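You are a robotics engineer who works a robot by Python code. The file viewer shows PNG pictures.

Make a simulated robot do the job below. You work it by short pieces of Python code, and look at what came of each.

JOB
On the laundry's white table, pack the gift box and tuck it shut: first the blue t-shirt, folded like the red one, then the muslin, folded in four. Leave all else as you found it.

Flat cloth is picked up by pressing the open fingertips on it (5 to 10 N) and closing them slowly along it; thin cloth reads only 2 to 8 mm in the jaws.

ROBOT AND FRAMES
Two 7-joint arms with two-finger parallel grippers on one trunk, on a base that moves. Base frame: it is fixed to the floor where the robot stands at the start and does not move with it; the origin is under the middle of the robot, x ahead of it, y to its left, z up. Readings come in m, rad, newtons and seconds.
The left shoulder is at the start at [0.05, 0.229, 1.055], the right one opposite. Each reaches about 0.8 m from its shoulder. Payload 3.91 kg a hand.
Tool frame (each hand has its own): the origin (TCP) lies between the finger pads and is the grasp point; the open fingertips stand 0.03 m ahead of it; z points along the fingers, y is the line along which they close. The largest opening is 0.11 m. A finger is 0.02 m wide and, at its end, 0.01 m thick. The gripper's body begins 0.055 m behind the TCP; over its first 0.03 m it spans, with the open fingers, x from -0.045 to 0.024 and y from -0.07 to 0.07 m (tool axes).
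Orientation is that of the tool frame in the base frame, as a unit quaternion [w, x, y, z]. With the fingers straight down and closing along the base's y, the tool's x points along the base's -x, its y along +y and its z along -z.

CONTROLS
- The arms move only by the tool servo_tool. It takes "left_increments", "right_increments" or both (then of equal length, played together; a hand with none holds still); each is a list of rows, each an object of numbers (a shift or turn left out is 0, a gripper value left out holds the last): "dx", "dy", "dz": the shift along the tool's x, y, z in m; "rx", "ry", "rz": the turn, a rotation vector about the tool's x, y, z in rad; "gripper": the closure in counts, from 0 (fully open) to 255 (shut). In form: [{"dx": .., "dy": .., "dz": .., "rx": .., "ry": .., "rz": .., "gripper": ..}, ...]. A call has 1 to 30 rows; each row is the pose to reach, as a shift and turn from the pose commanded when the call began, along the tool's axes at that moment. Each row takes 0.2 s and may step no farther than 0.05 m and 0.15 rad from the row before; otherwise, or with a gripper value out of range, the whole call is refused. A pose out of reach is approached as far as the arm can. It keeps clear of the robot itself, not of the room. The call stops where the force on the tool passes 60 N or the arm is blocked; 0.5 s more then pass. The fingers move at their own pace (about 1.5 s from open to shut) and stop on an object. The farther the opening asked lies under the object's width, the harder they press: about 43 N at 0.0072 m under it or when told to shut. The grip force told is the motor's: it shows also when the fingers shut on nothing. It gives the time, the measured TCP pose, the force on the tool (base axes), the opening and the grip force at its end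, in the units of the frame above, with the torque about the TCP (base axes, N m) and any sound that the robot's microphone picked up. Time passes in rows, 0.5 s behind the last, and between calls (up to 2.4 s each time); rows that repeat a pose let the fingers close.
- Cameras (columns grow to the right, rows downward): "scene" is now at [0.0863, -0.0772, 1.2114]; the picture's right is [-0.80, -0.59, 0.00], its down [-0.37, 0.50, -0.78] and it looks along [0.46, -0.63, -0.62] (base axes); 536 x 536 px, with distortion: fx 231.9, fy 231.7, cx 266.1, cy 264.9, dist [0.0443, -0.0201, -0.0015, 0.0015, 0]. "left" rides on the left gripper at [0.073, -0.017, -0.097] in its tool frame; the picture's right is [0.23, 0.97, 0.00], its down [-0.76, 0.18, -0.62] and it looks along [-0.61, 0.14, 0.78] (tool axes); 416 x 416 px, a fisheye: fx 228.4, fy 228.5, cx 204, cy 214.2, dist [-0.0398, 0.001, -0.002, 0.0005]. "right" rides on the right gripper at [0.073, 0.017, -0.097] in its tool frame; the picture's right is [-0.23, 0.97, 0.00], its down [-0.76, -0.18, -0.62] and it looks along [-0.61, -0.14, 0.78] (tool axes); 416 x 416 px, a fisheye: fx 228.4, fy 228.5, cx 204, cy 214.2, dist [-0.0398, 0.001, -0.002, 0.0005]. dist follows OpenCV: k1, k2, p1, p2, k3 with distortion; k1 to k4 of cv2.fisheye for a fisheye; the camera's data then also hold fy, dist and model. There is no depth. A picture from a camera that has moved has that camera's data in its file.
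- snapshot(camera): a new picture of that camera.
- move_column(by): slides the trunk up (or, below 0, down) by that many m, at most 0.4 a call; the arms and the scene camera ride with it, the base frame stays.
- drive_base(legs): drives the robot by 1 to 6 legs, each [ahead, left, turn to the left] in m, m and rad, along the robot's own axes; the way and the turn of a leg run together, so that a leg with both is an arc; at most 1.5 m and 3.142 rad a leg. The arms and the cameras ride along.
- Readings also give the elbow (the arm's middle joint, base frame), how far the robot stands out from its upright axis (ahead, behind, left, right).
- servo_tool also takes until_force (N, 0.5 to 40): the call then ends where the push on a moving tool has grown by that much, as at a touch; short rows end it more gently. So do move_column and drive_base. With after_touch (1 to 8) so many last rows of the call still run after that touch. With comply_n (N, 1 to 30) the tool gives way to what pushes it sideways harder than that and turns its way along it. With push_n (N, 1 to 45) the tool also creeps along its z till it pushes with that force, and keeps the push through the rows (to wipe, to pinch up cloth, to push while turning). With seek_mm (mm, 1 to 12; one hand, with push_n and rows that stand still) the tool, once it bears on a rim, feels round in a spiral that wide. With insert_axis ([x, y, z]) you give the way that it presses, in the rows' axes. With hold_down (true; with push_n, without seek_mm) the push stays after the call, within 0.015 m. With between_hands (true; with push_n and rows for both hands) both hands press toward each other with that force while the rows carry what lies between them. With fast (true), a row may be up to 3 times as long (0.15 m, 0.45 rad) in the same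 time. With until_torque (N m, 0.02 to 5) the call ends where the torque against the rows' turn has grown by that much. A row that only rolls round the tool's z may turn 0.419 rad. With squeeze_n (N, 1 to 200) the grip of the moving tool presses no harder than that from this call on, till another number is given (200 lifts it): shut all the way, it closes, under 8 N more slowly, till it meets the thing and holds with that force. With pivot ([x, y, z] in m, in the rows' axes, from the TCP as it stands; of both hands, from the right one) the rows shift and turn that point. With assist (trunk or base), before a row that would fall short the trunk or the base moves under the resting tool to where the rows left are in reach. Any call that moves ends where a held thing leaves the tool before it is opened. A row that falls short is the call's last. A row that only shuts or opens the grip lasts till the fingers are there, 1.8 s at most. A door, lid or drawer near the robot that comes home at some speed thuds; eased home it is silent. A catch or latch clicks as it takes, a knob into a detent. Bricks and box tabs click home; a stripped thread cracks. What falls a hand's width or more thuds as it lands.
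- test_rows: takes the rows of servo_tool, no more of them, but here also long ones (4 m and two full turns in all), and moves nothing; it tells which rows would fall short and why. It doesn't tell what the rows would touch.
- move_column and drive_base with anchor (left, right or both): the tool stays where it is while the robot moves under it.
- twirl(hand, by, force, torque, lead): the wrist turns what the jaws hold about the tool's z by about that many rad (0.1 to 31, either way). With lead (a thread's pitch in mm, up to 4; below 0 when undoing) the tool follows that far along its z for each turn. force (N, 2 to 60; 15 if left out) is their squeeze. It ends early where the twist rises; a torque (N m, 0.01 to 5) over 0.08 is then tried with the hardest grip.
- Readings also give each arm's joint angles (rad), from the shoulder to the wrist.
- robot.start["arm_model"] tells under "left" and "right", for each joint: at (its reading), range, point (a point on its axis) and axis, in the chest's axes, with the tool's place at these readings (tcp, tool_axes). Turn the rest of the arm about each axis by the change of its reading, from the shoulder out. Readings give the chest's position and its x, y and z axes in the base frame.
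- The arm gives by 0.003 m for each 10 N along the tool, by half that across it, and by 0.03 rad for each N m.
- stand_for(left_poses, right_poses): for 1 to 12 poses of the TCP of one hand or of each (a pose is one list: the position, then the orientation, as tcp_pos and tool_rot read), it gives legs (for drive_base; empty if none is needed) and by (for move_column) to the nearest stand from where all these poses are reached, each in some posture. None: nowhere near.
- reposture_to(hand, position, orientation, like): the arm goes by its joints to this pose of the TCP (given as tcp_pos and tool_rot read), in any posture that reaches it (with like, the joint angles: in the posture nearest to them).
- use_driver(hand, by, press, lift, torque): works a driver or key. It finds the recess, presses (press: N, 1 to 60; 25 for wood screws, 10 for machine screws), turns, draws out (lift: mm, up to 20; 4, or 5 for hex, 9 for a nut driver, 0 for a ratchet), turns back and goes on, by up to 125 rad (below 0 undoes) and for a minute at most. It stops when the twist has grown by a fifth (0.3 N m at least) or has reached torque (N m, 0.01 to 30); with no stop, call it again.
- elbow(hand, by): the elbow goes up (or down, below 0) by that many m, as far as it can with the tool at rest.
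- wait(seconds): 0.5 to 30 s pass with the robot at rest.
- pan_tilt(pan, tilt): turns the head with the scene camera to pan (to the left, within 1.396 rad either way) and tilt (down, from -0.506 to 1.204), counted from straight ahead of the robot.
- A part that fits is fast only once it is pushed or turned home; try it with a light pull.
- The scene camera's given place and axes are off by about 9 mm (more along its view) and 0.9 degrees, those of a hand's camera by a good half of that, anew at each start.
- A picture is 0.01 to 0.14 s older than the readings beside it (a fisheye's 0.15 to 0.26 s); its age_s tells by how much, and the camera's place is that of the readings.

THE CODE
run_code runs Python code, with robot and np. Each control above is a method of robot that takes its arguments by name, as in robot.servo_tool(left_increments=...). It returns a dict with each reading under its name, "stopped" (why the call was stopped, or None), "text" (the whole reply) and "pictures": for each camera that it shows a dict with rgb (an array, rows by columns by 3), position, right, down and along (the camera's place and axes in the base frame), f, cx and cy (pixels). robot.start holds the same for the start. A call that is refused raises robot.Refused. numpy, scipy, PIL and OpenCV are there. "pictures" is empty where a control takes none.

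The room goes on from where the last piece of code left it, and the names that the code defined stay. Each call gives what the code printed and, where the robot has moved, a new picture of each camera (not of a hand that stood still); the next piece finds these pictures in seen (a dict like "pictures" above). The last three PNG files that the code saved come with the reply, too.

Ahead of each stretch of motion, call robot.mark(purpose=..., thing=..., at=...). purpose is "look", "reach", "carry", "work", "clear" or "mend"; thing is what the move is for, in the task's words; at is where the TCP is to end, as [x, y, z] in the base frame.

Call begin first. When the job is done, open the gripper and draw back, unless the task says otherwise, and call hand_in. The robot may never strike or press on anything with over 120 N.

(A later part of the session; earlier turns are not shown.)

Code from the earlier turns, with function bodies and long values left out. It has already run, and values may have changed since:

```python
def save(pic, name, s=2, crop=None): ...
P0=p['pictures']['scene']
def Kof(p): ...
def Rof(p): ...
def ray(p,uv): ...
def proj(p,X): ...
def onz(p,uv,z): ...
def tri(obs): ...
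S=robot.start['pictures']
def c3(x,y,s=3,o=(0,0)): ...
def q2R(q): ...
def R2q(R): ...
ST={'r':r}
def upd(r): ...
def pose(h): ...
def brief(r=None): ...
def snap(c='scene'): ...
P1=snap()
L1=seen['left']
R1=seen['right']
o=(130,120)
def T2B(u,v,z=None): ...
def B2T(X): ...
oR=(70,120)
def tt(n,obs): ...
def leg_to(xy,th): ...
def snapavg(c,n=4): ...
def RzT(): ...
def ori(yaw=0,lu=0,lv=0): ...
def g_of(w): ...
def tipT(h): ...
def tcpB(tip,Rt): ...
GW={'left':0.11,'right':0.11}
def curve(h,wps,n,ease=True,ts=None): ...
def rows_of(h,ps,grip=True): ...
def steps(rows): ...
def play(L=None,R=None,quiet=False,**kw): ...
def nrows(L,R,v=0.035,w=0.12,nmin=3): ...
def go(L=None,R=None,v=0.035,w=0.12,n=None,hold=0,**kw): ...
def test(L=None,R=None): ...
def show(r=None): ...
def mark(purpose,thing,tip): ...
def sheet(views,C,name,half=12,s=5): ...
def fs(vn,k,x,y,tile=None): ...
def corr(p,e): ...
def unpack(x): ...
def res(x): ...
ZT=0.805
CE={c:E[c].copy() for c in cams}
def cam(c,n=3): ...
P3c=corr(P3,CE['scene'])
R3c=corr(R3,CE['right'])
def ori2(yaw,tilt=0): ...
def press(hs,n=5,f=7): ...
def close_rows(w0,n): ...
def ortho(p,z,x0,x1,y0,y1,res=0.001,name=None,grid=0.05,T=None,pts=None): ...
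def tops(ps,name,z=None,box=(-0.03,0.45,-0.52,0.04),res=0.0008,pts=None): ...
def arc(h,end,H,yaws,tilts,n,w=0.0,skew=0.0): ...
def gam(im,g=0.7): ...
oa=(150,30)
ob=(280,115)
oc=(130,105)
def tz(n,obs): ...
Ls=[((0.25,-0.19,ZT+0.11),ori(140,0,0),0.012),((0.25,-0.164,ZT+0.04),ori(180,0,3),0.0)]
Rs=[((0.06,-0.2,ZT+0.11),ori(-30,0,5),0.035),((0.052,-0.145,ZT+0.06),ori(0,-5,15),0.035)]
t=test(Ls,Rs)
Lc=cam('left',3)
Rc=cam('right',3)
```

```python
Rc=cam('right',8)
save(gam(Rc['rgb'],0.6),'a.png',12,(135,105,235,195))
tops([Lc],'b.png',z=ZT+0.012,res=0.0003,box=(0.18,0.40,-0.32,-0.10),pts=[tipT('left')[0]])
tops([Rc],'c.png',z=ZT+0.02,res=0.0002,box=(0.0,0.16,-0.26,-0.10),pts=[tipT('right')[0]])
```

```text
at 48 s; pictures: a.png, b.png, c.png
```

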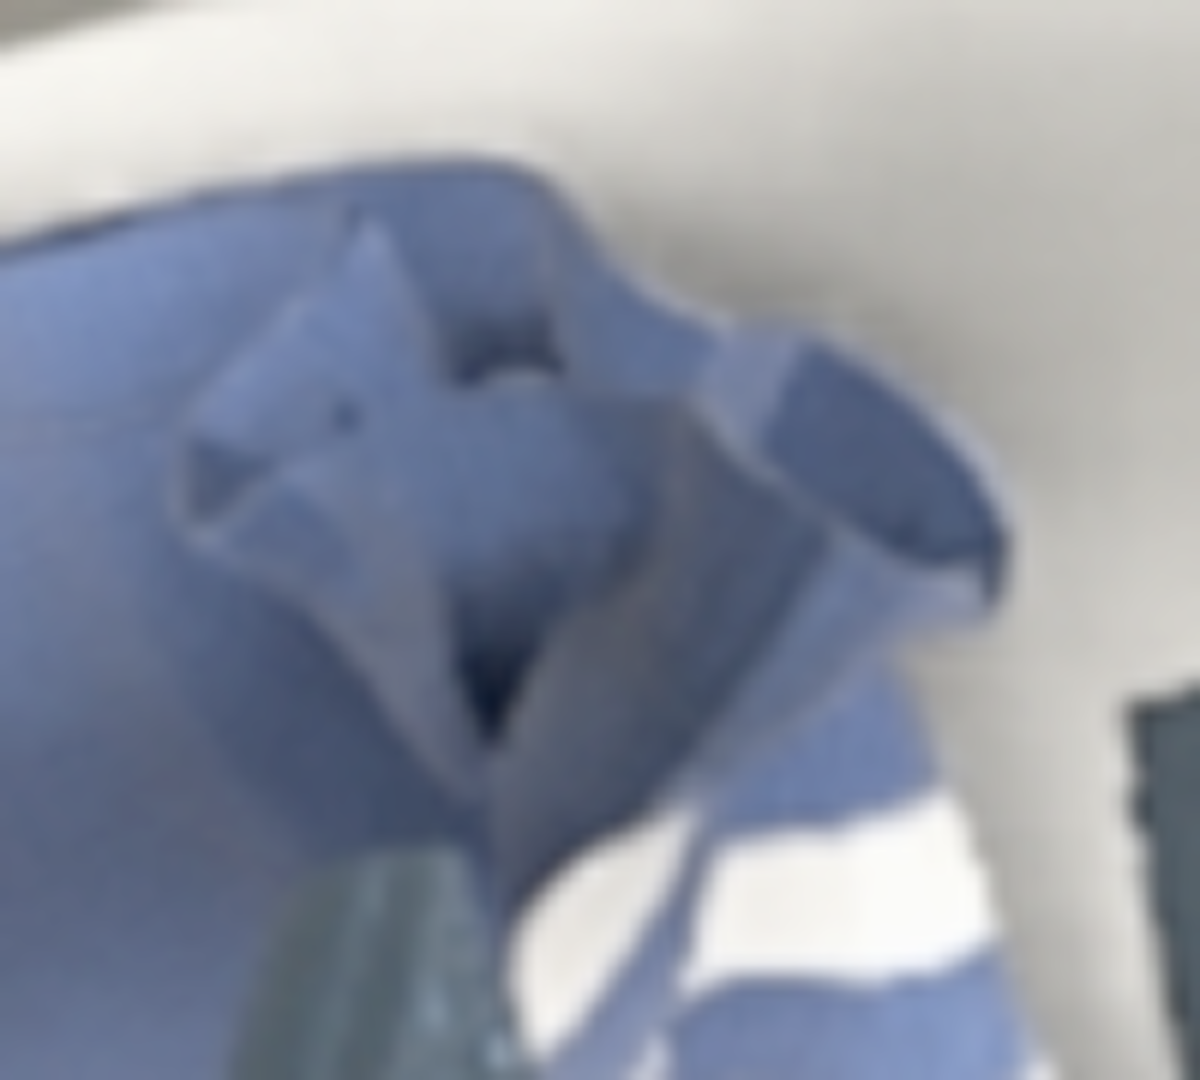

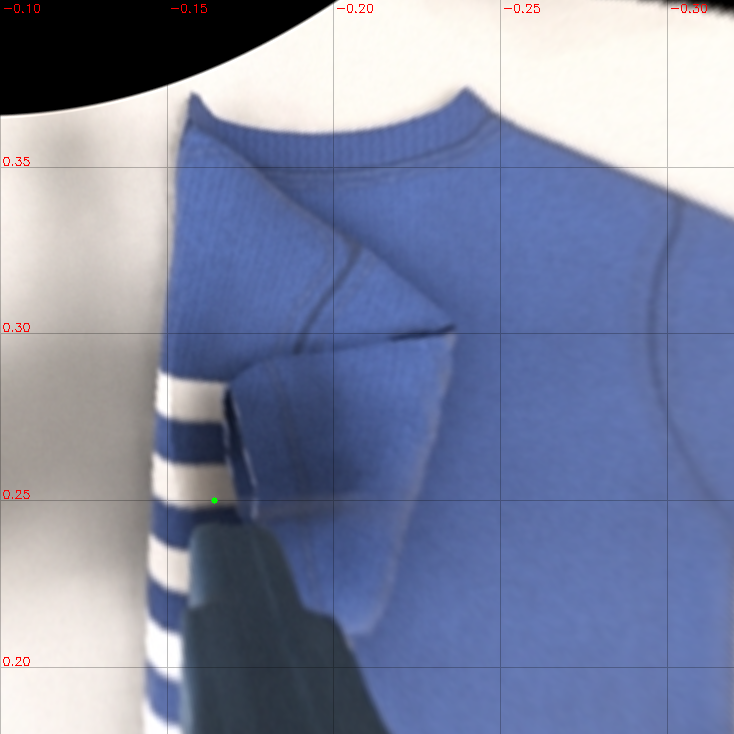

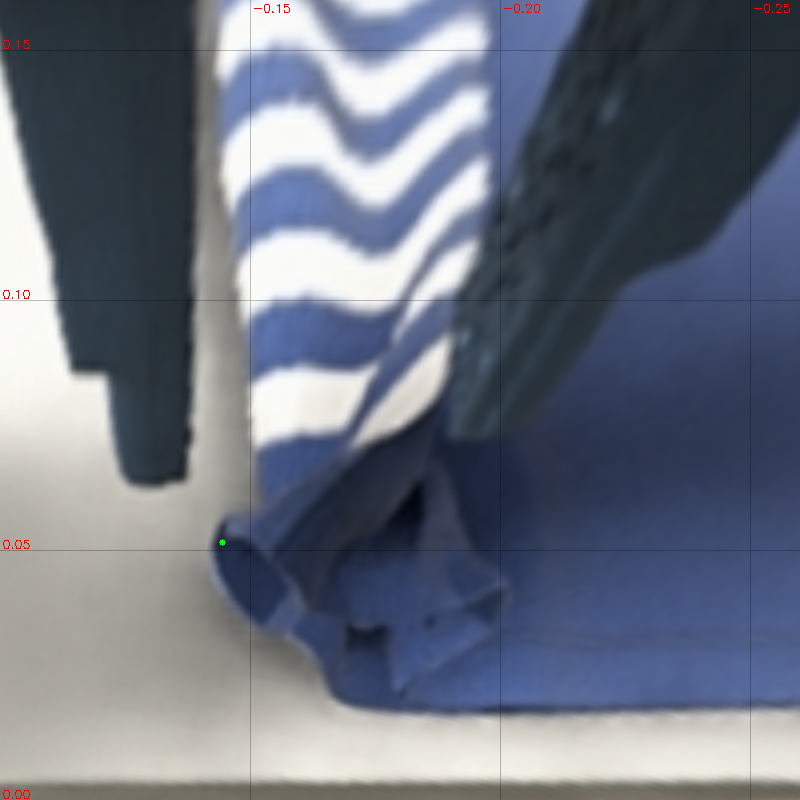

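```python
mark("mend","smooth the blue t-shirt's left sleeve",(0.25,-0.215,ZT+0.005))
r=go([((0.25,-0.159,ZT+0.02),ori(180,0,8)),((0.25,-0.159,ZT+0.005),ori(180,0,9))],None,0.012,0.05)
r=press(('left',),4,3.5); show()
Lc=cam('left',2); save(gam(Lc['rgb']),'a.png',3,(60,0,360,260))
t0,_=tipT('left'); pin=t0+np.array([0,0.005,-0.005*np.sin(np.radians(9))])
ps=[]
for w in np.linspace(0,0.11,15)[1:]:
    a=min(np.radians(9),0.0032/(w+0.01))
    ps.append((pin+(w/2+0.005)*np.array([0,-np.cos(a),np.sin(a)]),ori(180,0,np.degrees(a)),w))
if ST['r']['left_force'][2]>1.5: play(ps,None,push_n=3.5)
Lc=cam('left',2); save(gam(Lc['rgb']),'b.png',3)
```

```text
t 49.7 stopped None chest z 1.1874
  left tip [ 0.2502 -0.1585  0.8099] z [-0.   -0.15 -0.99] F(T) [0.1 0.4 0.4] w 0.0 gf 32.2 elb [0.09 0.1  1.13] q [ 1.4   0.48 -1.83  1.45 -1.61  1.09  0.99]
  right tip [ 0.052  -0.1446  0.8648] z [ 0.09 -0.26 -0.96] F(T) [ 0.2 -0.   0.3] w 0.0346 gf 0.1 elb [ 0.09 -0.36  1.2 ] q [ 1.63 -0.35 -1.97  1.54 -1.51  1.43 -1.29]
  >> left joints allow a turn about the tool's z of: [3.84, -1.92]
t 50.9 stopped None chest z 1.1874
  left tip [ 0.2501 -0.1597  0.8055] z [-0.   -0.15 -0.99] F(T) [0.3 0.4 1.4] w 0.0 gf 31.6 elb [0.09 0.1  1.13] q [ 1.39  0.47 -1.83  1.45 -1.61  1.09  0.99]
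  right tip [ 0.0519 -0.1444  0.8649] z [ 0.09 -0.26 -0.96] F(T) [0.  0.2 0.5] w 0.0346 gf 0.0 elb [ 0.09 -0.36  1.2 ] q [ 1.63 -0.35 -1.97  1.54 -1.51  1.43 -1.29]
  >> left joints allow a turn about the tool's z of: [3.84, -1.92]
at 51 s; pictures: scene, left, a.png, b.png
```

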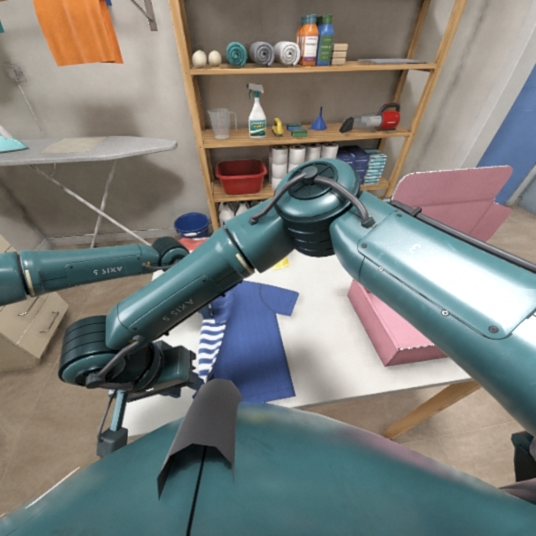

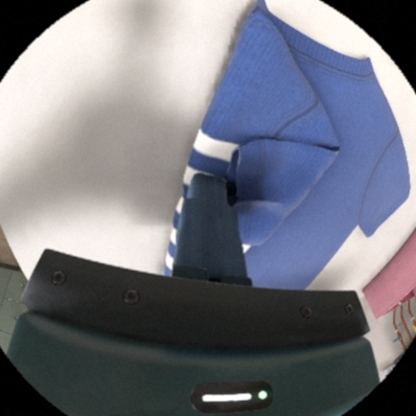

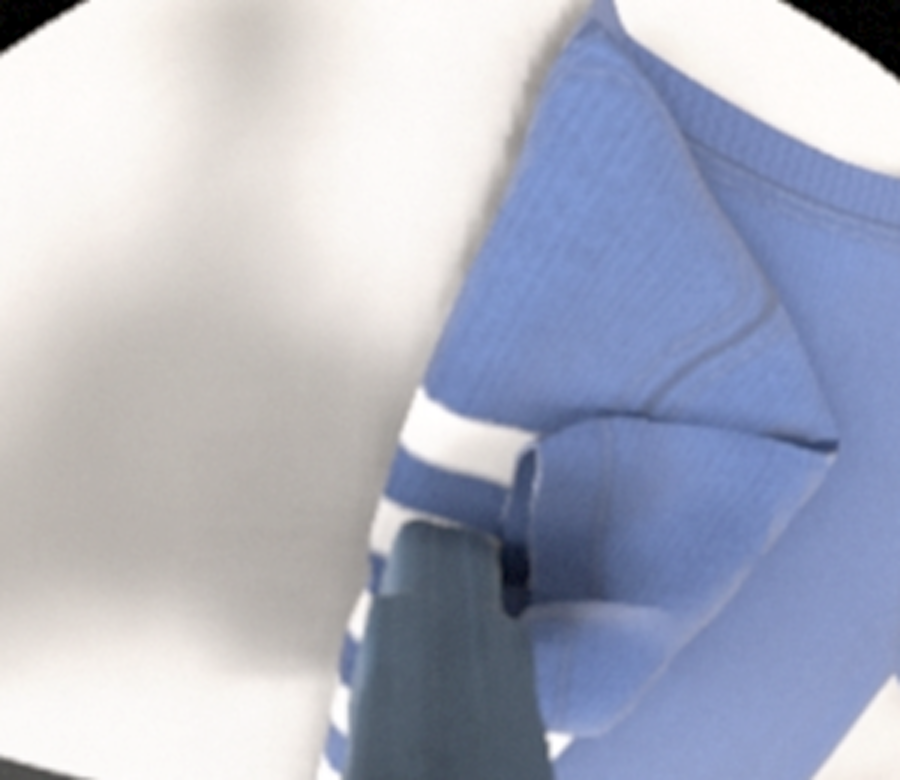

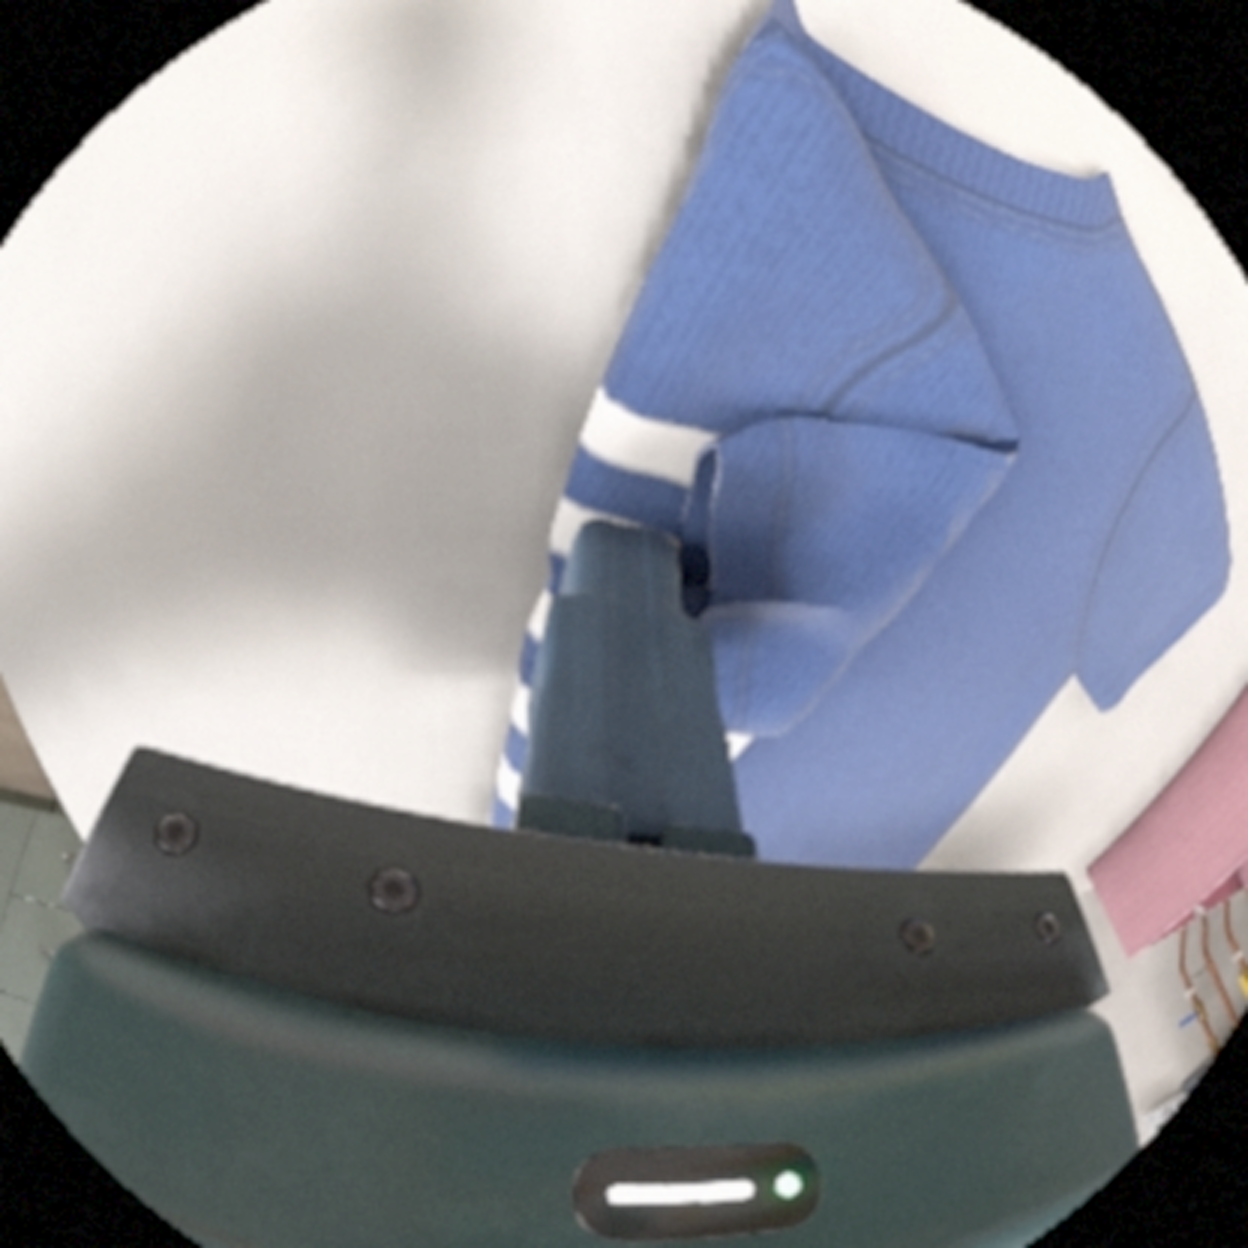

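```python
play(ps,None,push_n=3.5)
Lc=cam('left',2); save(gam(Lc['rgb']),'b.png',3)
```

```text
t 54.2 stopped None chest z 1.1874
  left tip [ 0.2502 -0.2139  0.8063] z [ 0.   -0.03 -1.  ] F(T) [0.1 0.9 2.7] w 0.1098 gf 0.4 elb [0.11 0.03 1.13] q [ 1.4   0.25 -1.85  1.32 -1.64  1.19  1.11]
  right tip [ 0.0518 -0.1444  0.8649] z [ 0.09 -0.26 -0.96] F(T) [-0.1 -0.   0.3] w 0.0346 gf 0.0 elb [ 0.09 -0.36  1.2 ] q [ 1.63 -0.35 -1.97  1.54 -1.51  1.43 -1.29]
  >> left joints allow a turn about the tool's z of: [4.014, -1.92]
at 54 s; pictures: scene, left, b.png
```

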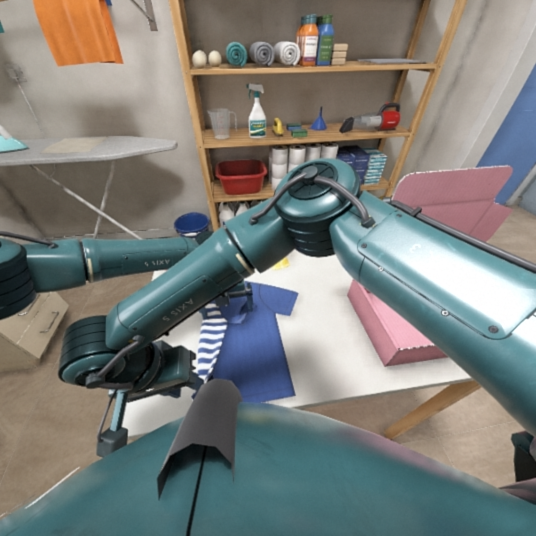

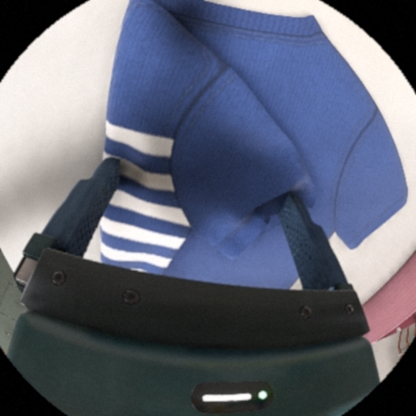

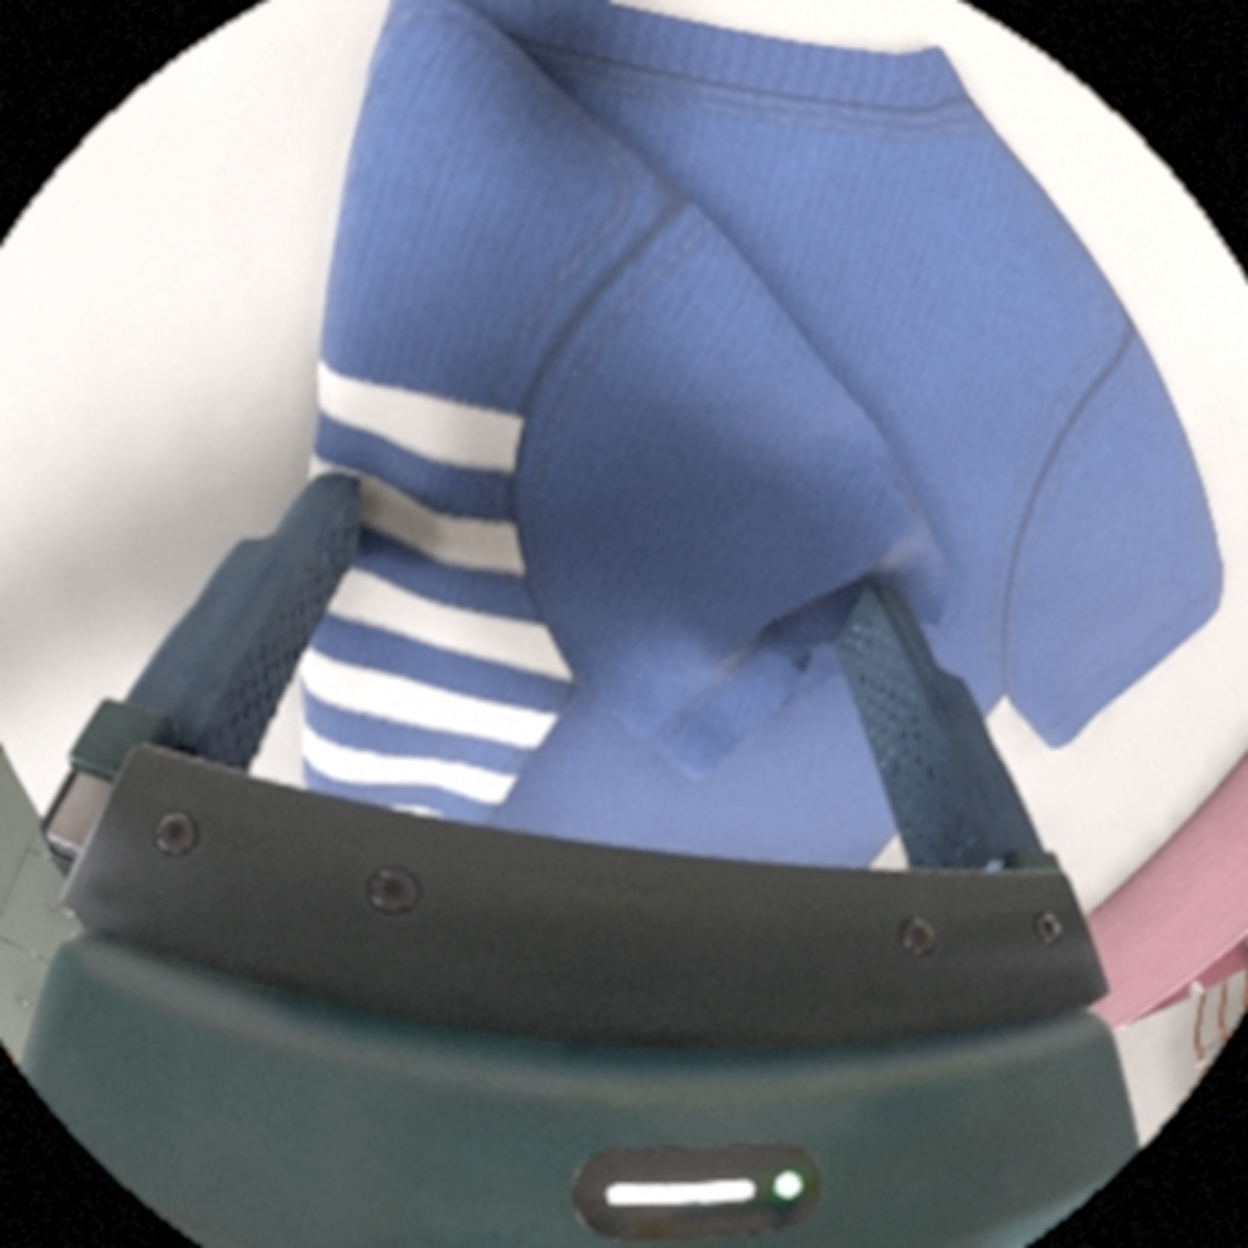

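```python
def spread_path(pin,yaw,d,wmax,n,dz=0.0032,amax=9):
    "pin finger stays, the other goes along d"
    d=np.array([d[0],d[1],0.]);d/=np.linalg.norm(d); ps=[]
    for w in np.linspace(0,wmax,n+1):
        a=min(np.radians(amax),dz/(w+0.01))
        ps.append((np.array(pin)+(w/2+0.005)*(d*np.cos(a)+[0,0,np.sin(a)]),ori(yaw,*(-d[:2]*np.degrees(a))),w))
    return ps
mark("mend","smooth the blue t-shirt's left hem corner",(0.09,-0.162,ZT+0.005))
sp=spread_path((0.094,-0.156,ZT+0.008),-45,(-0.7,-0.72),0.1,13)
Ls=[((0.25,-0.212,ZT+0.04),ori(180,0,2),0.11),((0.29,-0.16,ZT+0.13),ori(160,5,5),0.06)]
Rs=[((0.075,-0.15,ZT+0.058),ori(-20,0,10),0.02),(sp[0][0]+[0,0,0.035],sp[0][1],0.0)]
r=go(Ls,Rs,0.025,0.12)
r=go(None,[(sp[0][0],sp[0][1],0.0)],0.012,0.1)
r=press(('right',),3,3.5); show()
Rc=cam('right',2); save(gam(Rc['rgb']),'a.png',4,(60,0,360,260))
```

```text
t 56.9 stopped None chest z 1.1874
  left tip [ 0.2899 -0.1596  0.935 ] z [-0.09 -0.09 -0.99] F(T) [0.3 0.1 0.1] w 0.0595 gf 0.0 elb [0.1  0.08 1.19] q [ 1.57  0.39 -1.69  1.26 -1.4   1.45  0.51]
  right tip [ 0.0905 -0.1604  0.8485] z [-0.11 -0.11 -0.99] F(T) [-0.   0.1  0.2] w 0.0 gf 33.3 elb [ 0.11 -0.42  1.18] q [ 1.55 -0.15 -1.95  1.48 -1.44  1.31 -0.76]
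  >> left joints allow a turn about the tool's z of: [3.491, -2.443]
  >> right joints allow a turn about the tool's z of: [4.014, -2.094]
t 58.1 stopped None chest z 1.1874
  left tip [ 0.2898 -0.1602  0.9347] z [-0.09 -0.09 -0.99] F(T) [ 0.2  0.2 -0.2] w 0.0595 gf 0.1 elb [0.1  0.08 1.19] q [ 1.57  0.38 -1.69  1.26 -1.41  1.45  0.51]
  right tip [ 0.0908 -0.1592  0.8139] z [-0.11 -0.11 -0.99] F(T) [0.1 0.  0.8] w 0.0 gf 33.0 elb [ 0.11 -0.41  1.15] q [ 1.48 -0.17 -1.99  1.43 -1.48  1.26 -0.78]
  >> right joints allow a turn about the tool's z of: [3.84, -2.094]
t 59.0 stopped None chest z 1.1874
  left tip [ 0.2898 -0.1602  0.9347] z [-0.09 -0.09 -0.99] F(T) [ 0.3  0.1 -0.1] w 0.0595 gf 0.0 elb [0.1  0.08 1.19] q [ 1.57  0.38 -1.69  1.26 -1.41  1.45  0.51]
  right tip [ 0.091  -0.1594  0.8126] z [-0.11 -0.11 -0.99] F(T) [ 0.4 -0.1  0.9] w 0.0 gf 32.8 elb [ 0.11 -0.41  1.15] q [ 1.48 -0.17 -2.    1.42 -1.48  1.26 -0.78]
  >> right joints allow a turn about the tool's z of: [3.84, -2.094]
at 59 s; pictures: scene, right, left, a.png
```

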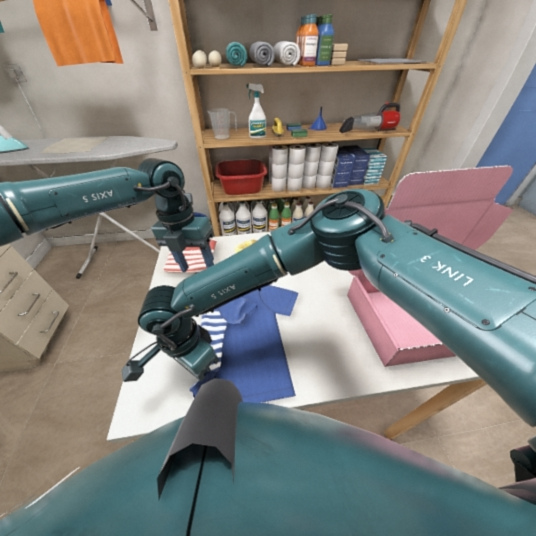

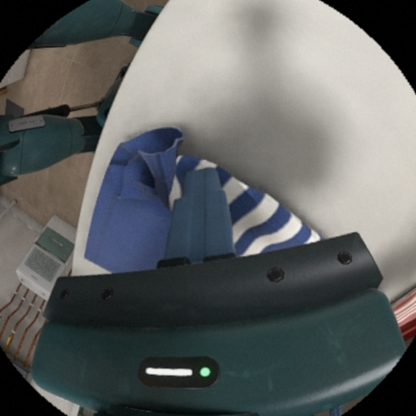

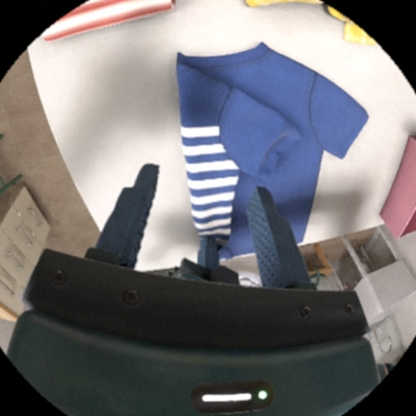

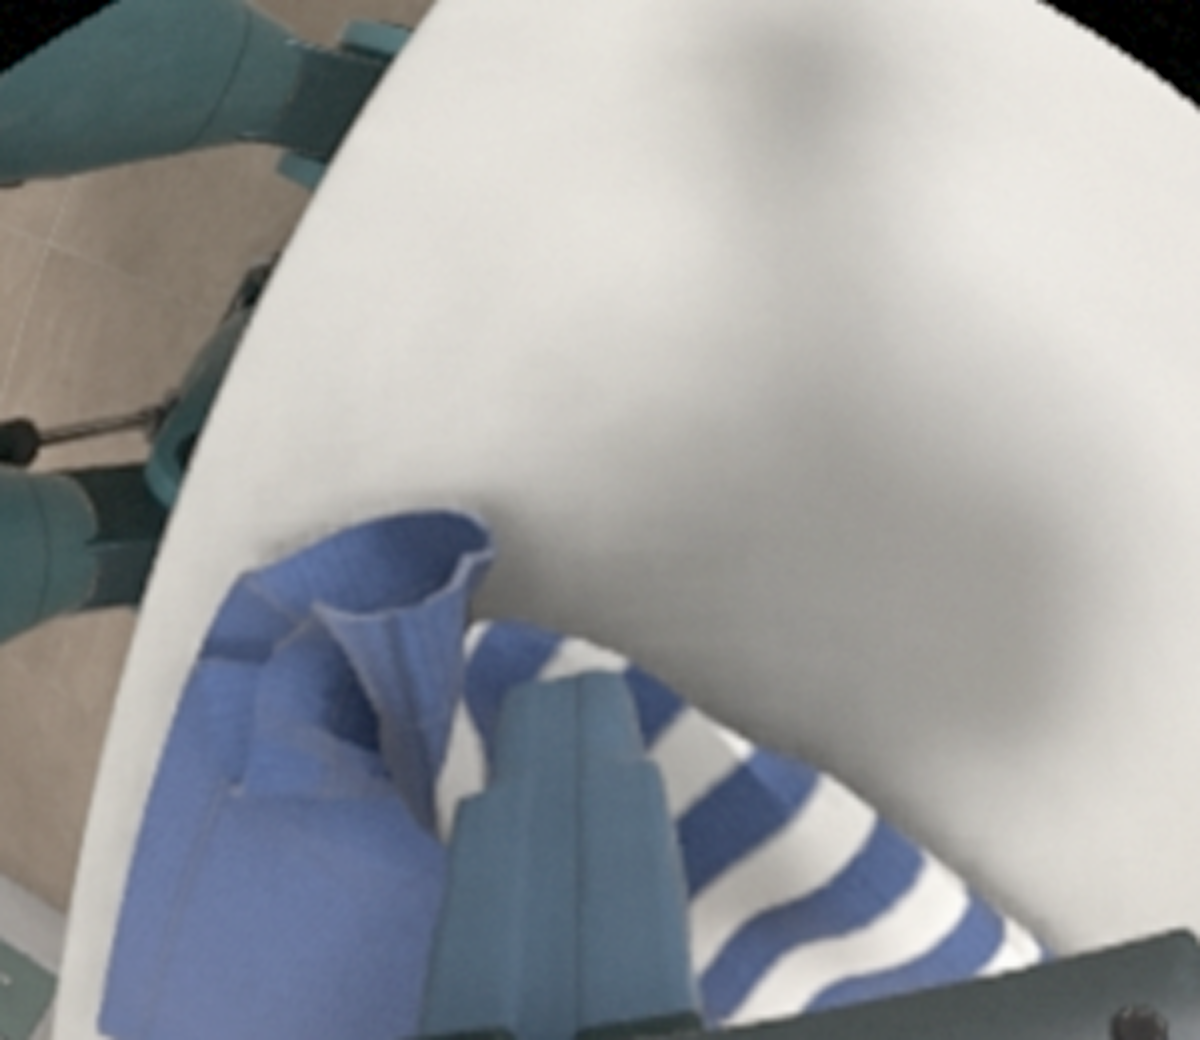

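```python
t0,_=tipT('right')
sp=spread_path((0.0945,-0.156,t0[2]-0.0018),-45,(-0.7,-0.72),0.1,13)
play(None,[sp[0]]*2+sp[1:],push_n=3.5)
Rc=cam('right',2); save(gam(Rc['rgb']),'a.png',4,(40,0,360,280))
Lc=cam('left',2); save(gam(Lc['rgb']),'b.png',5,(150,30,390,280))
```

```text
t 62.4 stopped None chest z 1.1874
  left tip [ 0.2898 -0.1601  0.9347] z [-0.09 -0.09 -0.99] F(T) [ 0.3  0.1 -0.1] w 0.0595 gf 0.1 elb [0.1  0.08 1.19] q [ 1.57  0.38 -1.69  1.26 -1.41  1.45  0.51]
  right tip [ 0.0564 -0.1948  0.8112] z [-0.01 -0.02 -1.  ] F(T) [0.7 0.7 2.5] w 0.0999 gf 0.8 elb [ 0.12 -0.45  1.17] q [ 1.54 -0.03 -2.06  1.78 -1.7   1.12 -0.51]
  >> right joints allow a turn about the tool's z of: [4.014, -2.443]
at 62 s; pictures: scene, right, a.png, b.png
```

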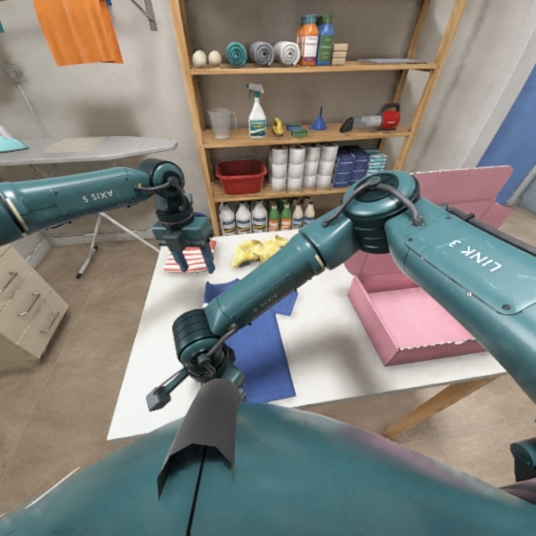

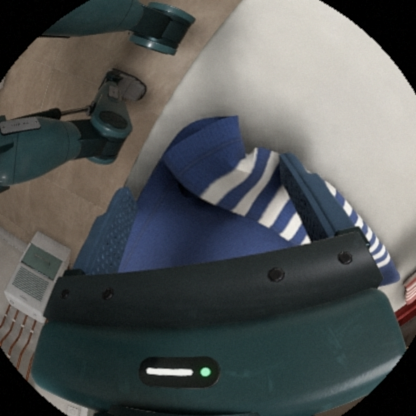

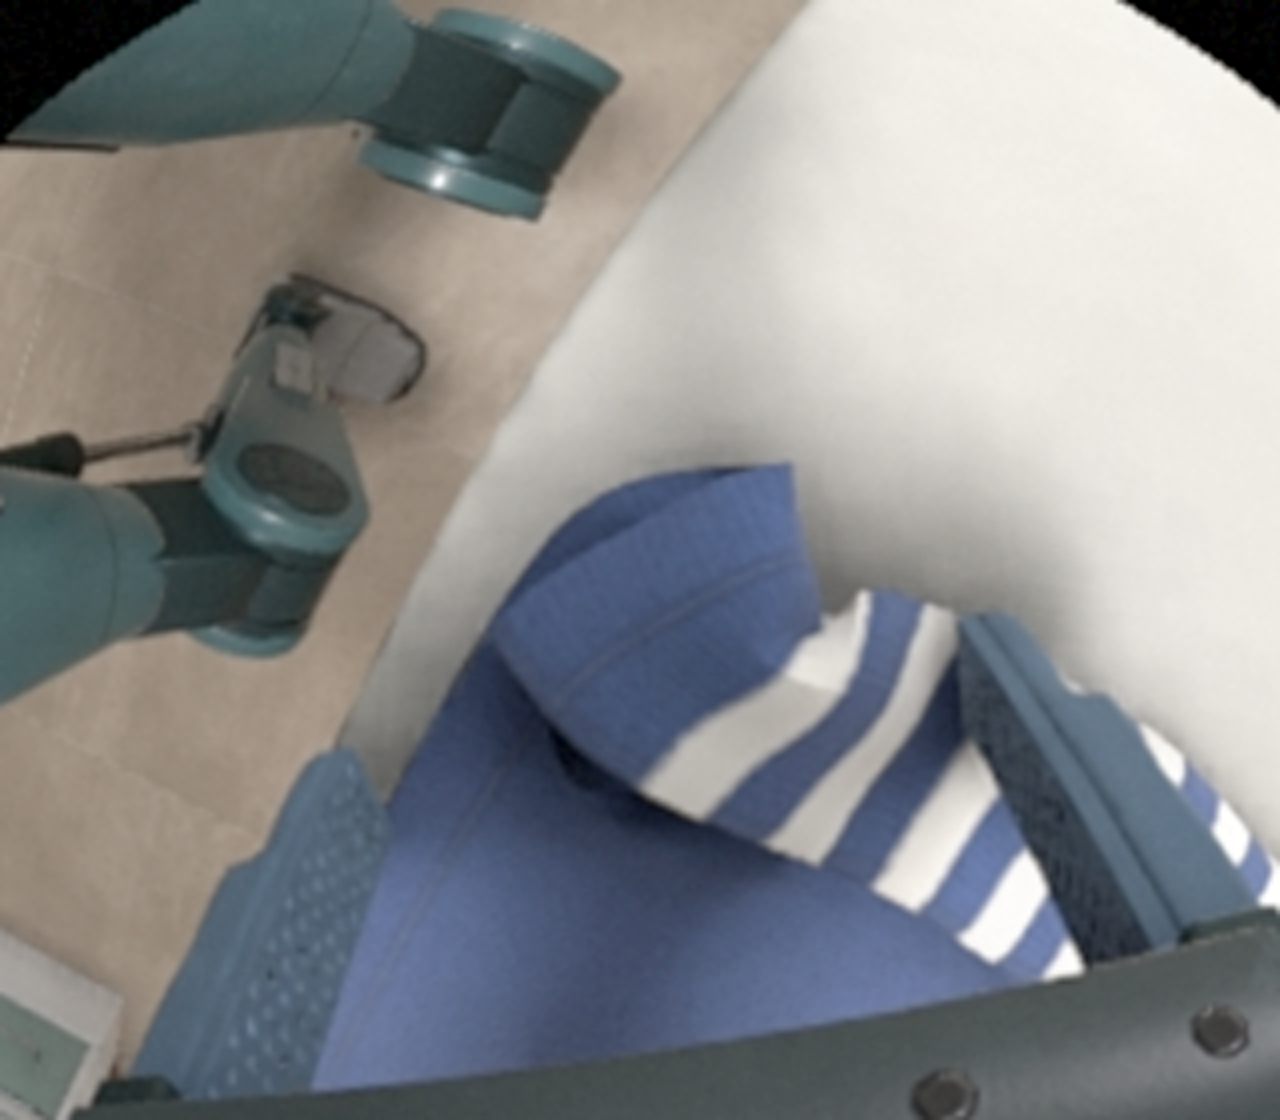

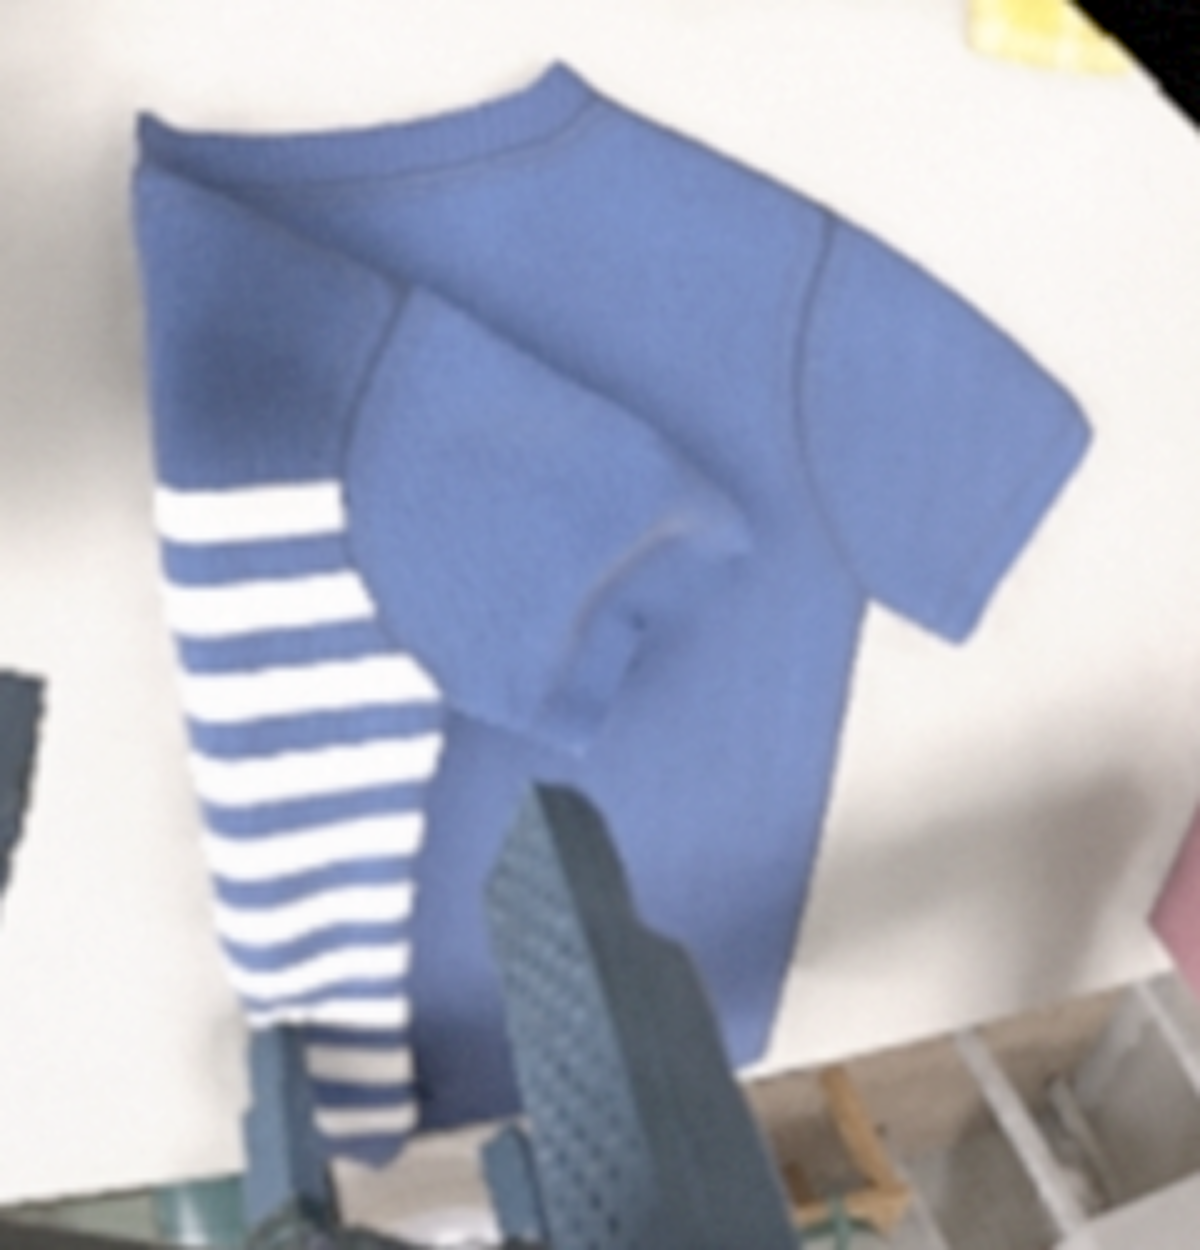

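```python
P1c=corr(P1,CE['scene']);P0c=corr(P0,CE['scene']);PSc=corr(S['scene'],CE['scene']);R1c=corr(R1,CE['right']);L1c=corr(L1,CE['left'])
o3=(330,150);oR3=(70,90)
B={}
B['FLt']=tz('FL top',[(P3c,c3(345,988,5,o3)),(R3c,c3(1000,158,5,oR3)),(P1c,c3(742,549,3,o)),(R1c,c3(662,316,4,oR))])
B['FLb']=tz('FL bot',[(P3c,c3(278,1078,5,o3)),(R3c,c3(940,95,5,oR3)),(P1c,c3(718,594,3,o)),(R1c,c3(648,233,4,oR))])
B['FRt']=tz('FR top',[(P3c,c3(945,908,5,o3)),(R3c,c3(98,378,5,oR3)),(P1c,c3(1084,607,3,o)),(R1c,c3(120,256,4,oR))])
B['BLt']=tz('BL top',[(P3c,c3(135,625,5,o3)),(R3c,c3(1040,720,5,oR3)),(P1c,c3(723,404,3,o))])
B['BRt']=tz('BR top',[(P3c,c3(595,570,5,o3)),(R3c,c3(348,833,5,oR3)),(P1c,c3(990,436,3,o))])
B['BRb']=tz('BR in bot',[(P3c,c3(522,673,5,o3)),(R3c,c3(392,690,5,oR3)),(P1c,c3(948,488,3,o))])
B['cL']=tz('crease L',[(P3c,c3(292,292,5,o3)),(P1c,c3(806,244,3,o)),(P0c,c3(868,229,2)),(PSc,c3(523,233,3,(0,60)))])
B['cR']=tz('crease R',[(P3c,c3(828,237,5,o3)),(P1c,c3(1114,263,3,o)),(PSc,c3(778,207,3,(0,60)))])
B['dL']=tz('dust L tip',[(P3c,c3(103,370,5,o3)),(P1c,c3(710,266,3,o)),(P0c,c3(788,257,2)),(PSc,c3(447,290,3,(0,60)))])
B['dR']=tz('dust R tip',[(P3c,c3(922,287,5,o3)),(P1c,c3(1170,300,3,o))])
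B['tL']=tz('top L',[(P3c,c3(400,110,5,o3)),(P1c,c3(862,167,3,o)),(P0c,c3(932,141,2)),(PSc,c3(535,124,3,(0,60)))])
B['tR']=tz('top R',[(P3c,c3(893,70,5,o3)),(P1c,c3(1135,182,3,o)),(PSc,c3(748,114,3,(0,60)))])
```

```text
FL top [ 0.0575 -0.5594  0.0777] [0.0019, 0.0016, 0.0016, 0.0007]
FL bot [ 0.056  -0.5586  0.0026] [0.0008, 0.0008, 0.0017, 0.0006]
FR top [ 0.0539 -0.8251  0.079 ] [0.0008, 0.0006, 0.0008, 0.0007]
BL top [ 0.2579 -0.5609  0.0831] [0.0017, 0.0006, 0.0015]
BR top [ 0.2623 -0.8261  0.0798] [0.0009, 0.003, 0.0029]
BR in bot [ 0.2544 -0.8182  0.0057] [0.0007, 0.0023, 0.0017]
crease L [ 0.2538 -0.5696  0.2804] [0.0011, 0.0018, 0.0033, 0.0016]
crease R [ 0.2614 -0.8143  0.2797] [0.0014, 0.0028, 0.0019]
dust L tip [ 0.2576 -0.5003  0.2484] [0.0013, 0.0018, 0.0013, 0.0018]
dust R tip [ 0.2435 -0.858   0.2621] [0.0011, 0.0011]
top L [ 0.2655 -0.595   0.3486] [0.0021, 0.0037, 0.0016, 0.0056]
top R [ 0.2568 -0.7834  0.3518] [0.0009, 0.0009, 0.0014]
at 62 s; pictures: none, as the robot has not moved
```

```python
def lidpts():
    P=[]
    for v in np.linspace(-0.5,-0.885,25):
        top=0.35 if -0.815<v<-0.57 else 0.25
        for h in np.linspace(0.09,top,12): P.append((0.258,v,ZT+h))
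    return np.array(P)
def segd(P,a,b):
    d=b-a; t=np.clip((P-a)@d/(d@d),0,1); return np.linalg.norm(P-a-t[:,None]*d,axis=1).min()
def liddist(h):
    t,R=tipT(h); w=t-0.22*R[:,2]; e=B2T(ST['r'][h+'_elbow']); P=lidpts()
    print(h,'forearm axis to lid',round(segd(P,e,w),3),'hand axis to lid',round(segd(P,t,w),3))
mark("reach","the blue t-shirt's right sleeve and hem",(0.245,-0.375,ZT+0.04))
Rs=[((0.057,-0.197,ZT+0.04),ori(-47,0,0),0.1),((0.12,-0.33,ZT+0.11),ori(-105,-5,0),0.05),((0.2,-0.37,ZT+0.08),ori(-150,-8,0),0.03),((0.243,-0.376,ZT+0.045),ori(-160,-6,0),0.03)]
Ls=[((0.28,-0.12,ZT+0.135),ori(165,3,5),0.06),((0.14,-0.14,ZT+0.12),ori(175,0,5),0.04),((0.06,-0.26,ZT+0.08),ori(180,0,3),0.03),((0.048,-0.32,ZT+0.045),ori(180,0,0),0.03)]
t=test(Ls,Rs)
n=24
cl=curve('left',Ls,n,ts=[0.3,0.6,0.85,1]);cr=curve('right',Rs,n,ts=[0.12,0.5,0.8,1])
print(steps(rows_of('left',cl)),steps(rows_of('right',cr)),min(np.linalg.norm(a[0]-b[0]) for a,b in zip(cl,cr)))
t=test(cl,cr)
```

```text
every row is in reach
(np.float64(0.03392443809409377), np.float64(0.032084014753652294)) (np.float64(0.0276041609182384), np.float64(0.14291228038137999)) 0.18841902011483808
every row is in reach
at 62 s; pictures: scene
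```

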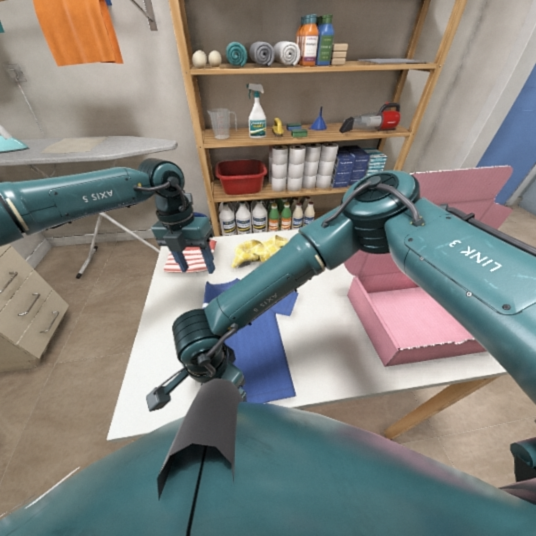

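```python
play(cl,cr); liddist('right')
Pc=cam('scene');Lc=cam('left',3);Rc=cam('right',3)
tops([Lc,Rc],'a.png',z=ZT+0.003,res=0.0006,box=(-0.02,0.42,-0.48,-0.08),pts=[tipT('left')[0],tipT('right')[0]])
```

```text
t 67.6 stopped None chest z 1.1867
  left tip [ 0.047  -0.3197  0.8498] z [-0. -0. -1.] F(T) [ 0.4  0.1 -0.3] w 0.0295 gf 0.0 elb [ 0.11 -0.04  1.14] q [ 1.44  0.02 -1.84  1.84 -1.78  1.35  1.86]
  right tip [ 0.2424 -0.3767  0.8484] z [ 0.1  -0.01 -0.99] F(T) [-0.3  0.2  0.3] w 0.0302 gf 0.1 elb [ 0.09 -0.62  1.19] q [ 1.61  0.51 -2.01  1.65 -1.67  1.11  0.83]
  >> left joints allow a turn about the tool's z of: [4.887, -1.396]
  >> right joints allow a turn about the tool's z of: [2.094, -3.84]
right forearm axis to lid 0.105 hand axis to lid 0.125
at 68 s; pictures: scene, right, left, a.png
```

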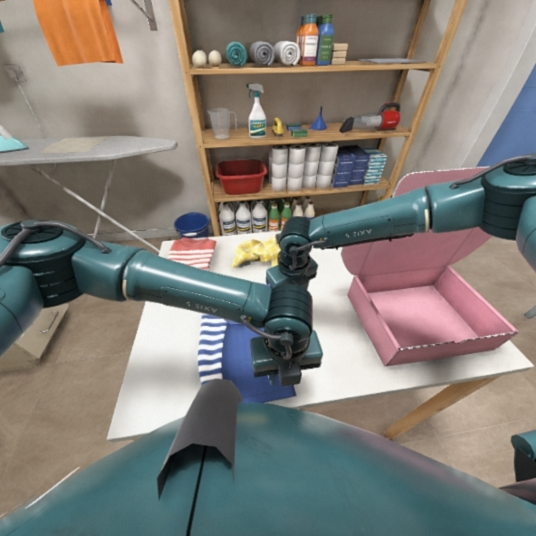

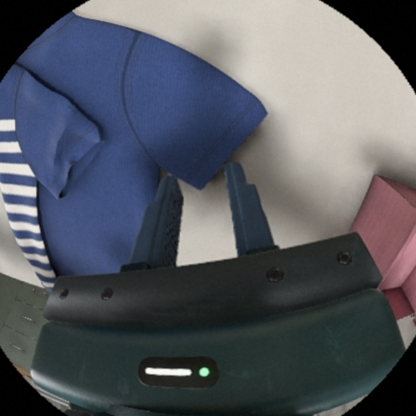

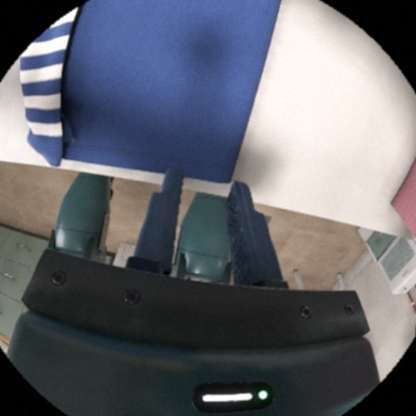

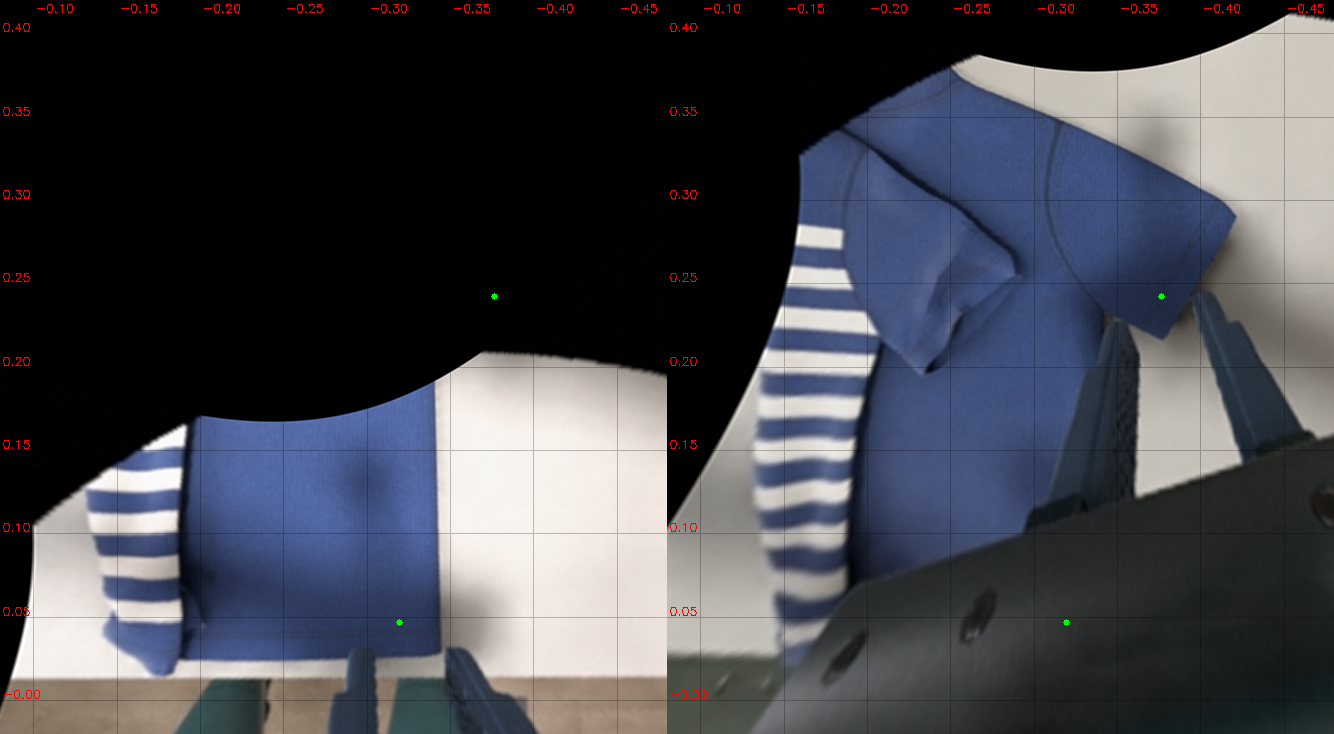

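```python
def pinch_path(h,d,n=7,hold=3,frac=1.0):
    "close while shifting the hand along d, so the finger on that side stays"
    t0,R=tipT(h); w0=GW[h]; d=np.array([d[0],d[1],0.]); d/=np.linalg.norm(d)
    ps=[(t0+d*frac*(w0-max(w,0.004))/2,R,w) for w in np.linspace(w0,0,n+1)[1:]]
    return ps+[ps[-1]]*hold
r=go([((0.048,-0.324,ZT+0.02),ori(180,0,-1),0.029),((0.048,-0.324,ZT+0.004),ori(180,0,-1))],[((0.262,-0.381,ZT+0.025),ori(-190,-1,0),0.03),((0.265,-0.381,ZT+0.006),ori(-200,0,0))],0.02,0.12)
liddist('right')
r=press(('left','right'),6); show()
save(gam(cam('left',2)['rgb']),'a.png',3,(60,60,360,260));save(gam(cam('right',2)['rgb']),'b.png',3,(60,60,360,260))
```

```text
t 69.6 stopped None chest z 1.1852
  left tip [ 0.0491 -0.3236  0.8093] z [ 0.    0.02 -1.  ] F(T) [ 0.6 -0.2  0.2] w 0.0295 gf 0.0 elb [ 0.11 -0.05  1.12] q [ 1.38 -0.02 -1.92  1.76 -1.83  1.3   1.85]
  right tip [ 0.2652 -0.3806  0.8111] z [-0.    0.01 -1.  ] F(T) [-0.1  0.4  0.4] w 0.0302 gf 0.0 elb [ 0.09 -0.59  1.16] q [ 1.51  0.44 -1.99  1.4  -1.54  1.12  1.31]
  >> left joints allow a turn about the tool's z of: [4.887, -1.571]
  >> right joints allow a turn about the tool's z of: [1.745, -4.189]
right forearm axis to lid 0.071 hand axis to lid 0.118
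t 70.9 stopped None chest z 1.1855
  left tip [ 0.0485 -0.324   0.8017] z [ 0.    0.02 -1.  ] F(T) [ 0.2 -0.2  7.8] w 0.0283 gf 0.0 elb [ 0.11 -0.05  1.12] q [ 1.37 -0.03 -1.93  1.74 -1.84  1.29  1.86]
  right tip [ 0.265  -0.3807  0.8082] z [ 0.  0. -1.] F(T) [ 0.6 -1.3  7. ] w 0.0302 gf 0.4 elb [ 0.09 -0.59  1.16] q [ 1.51  0.43 -1.99  1.39 -1.55  1.11  1.31]
  >> left joints allow a turn about the tool's z of: [4.887, -1.745]
  >> right joints allow a turn about the tool's z of: [1.745, -4.189]
at 71 s; pictures: scene, right, left, a.png, b.png
```

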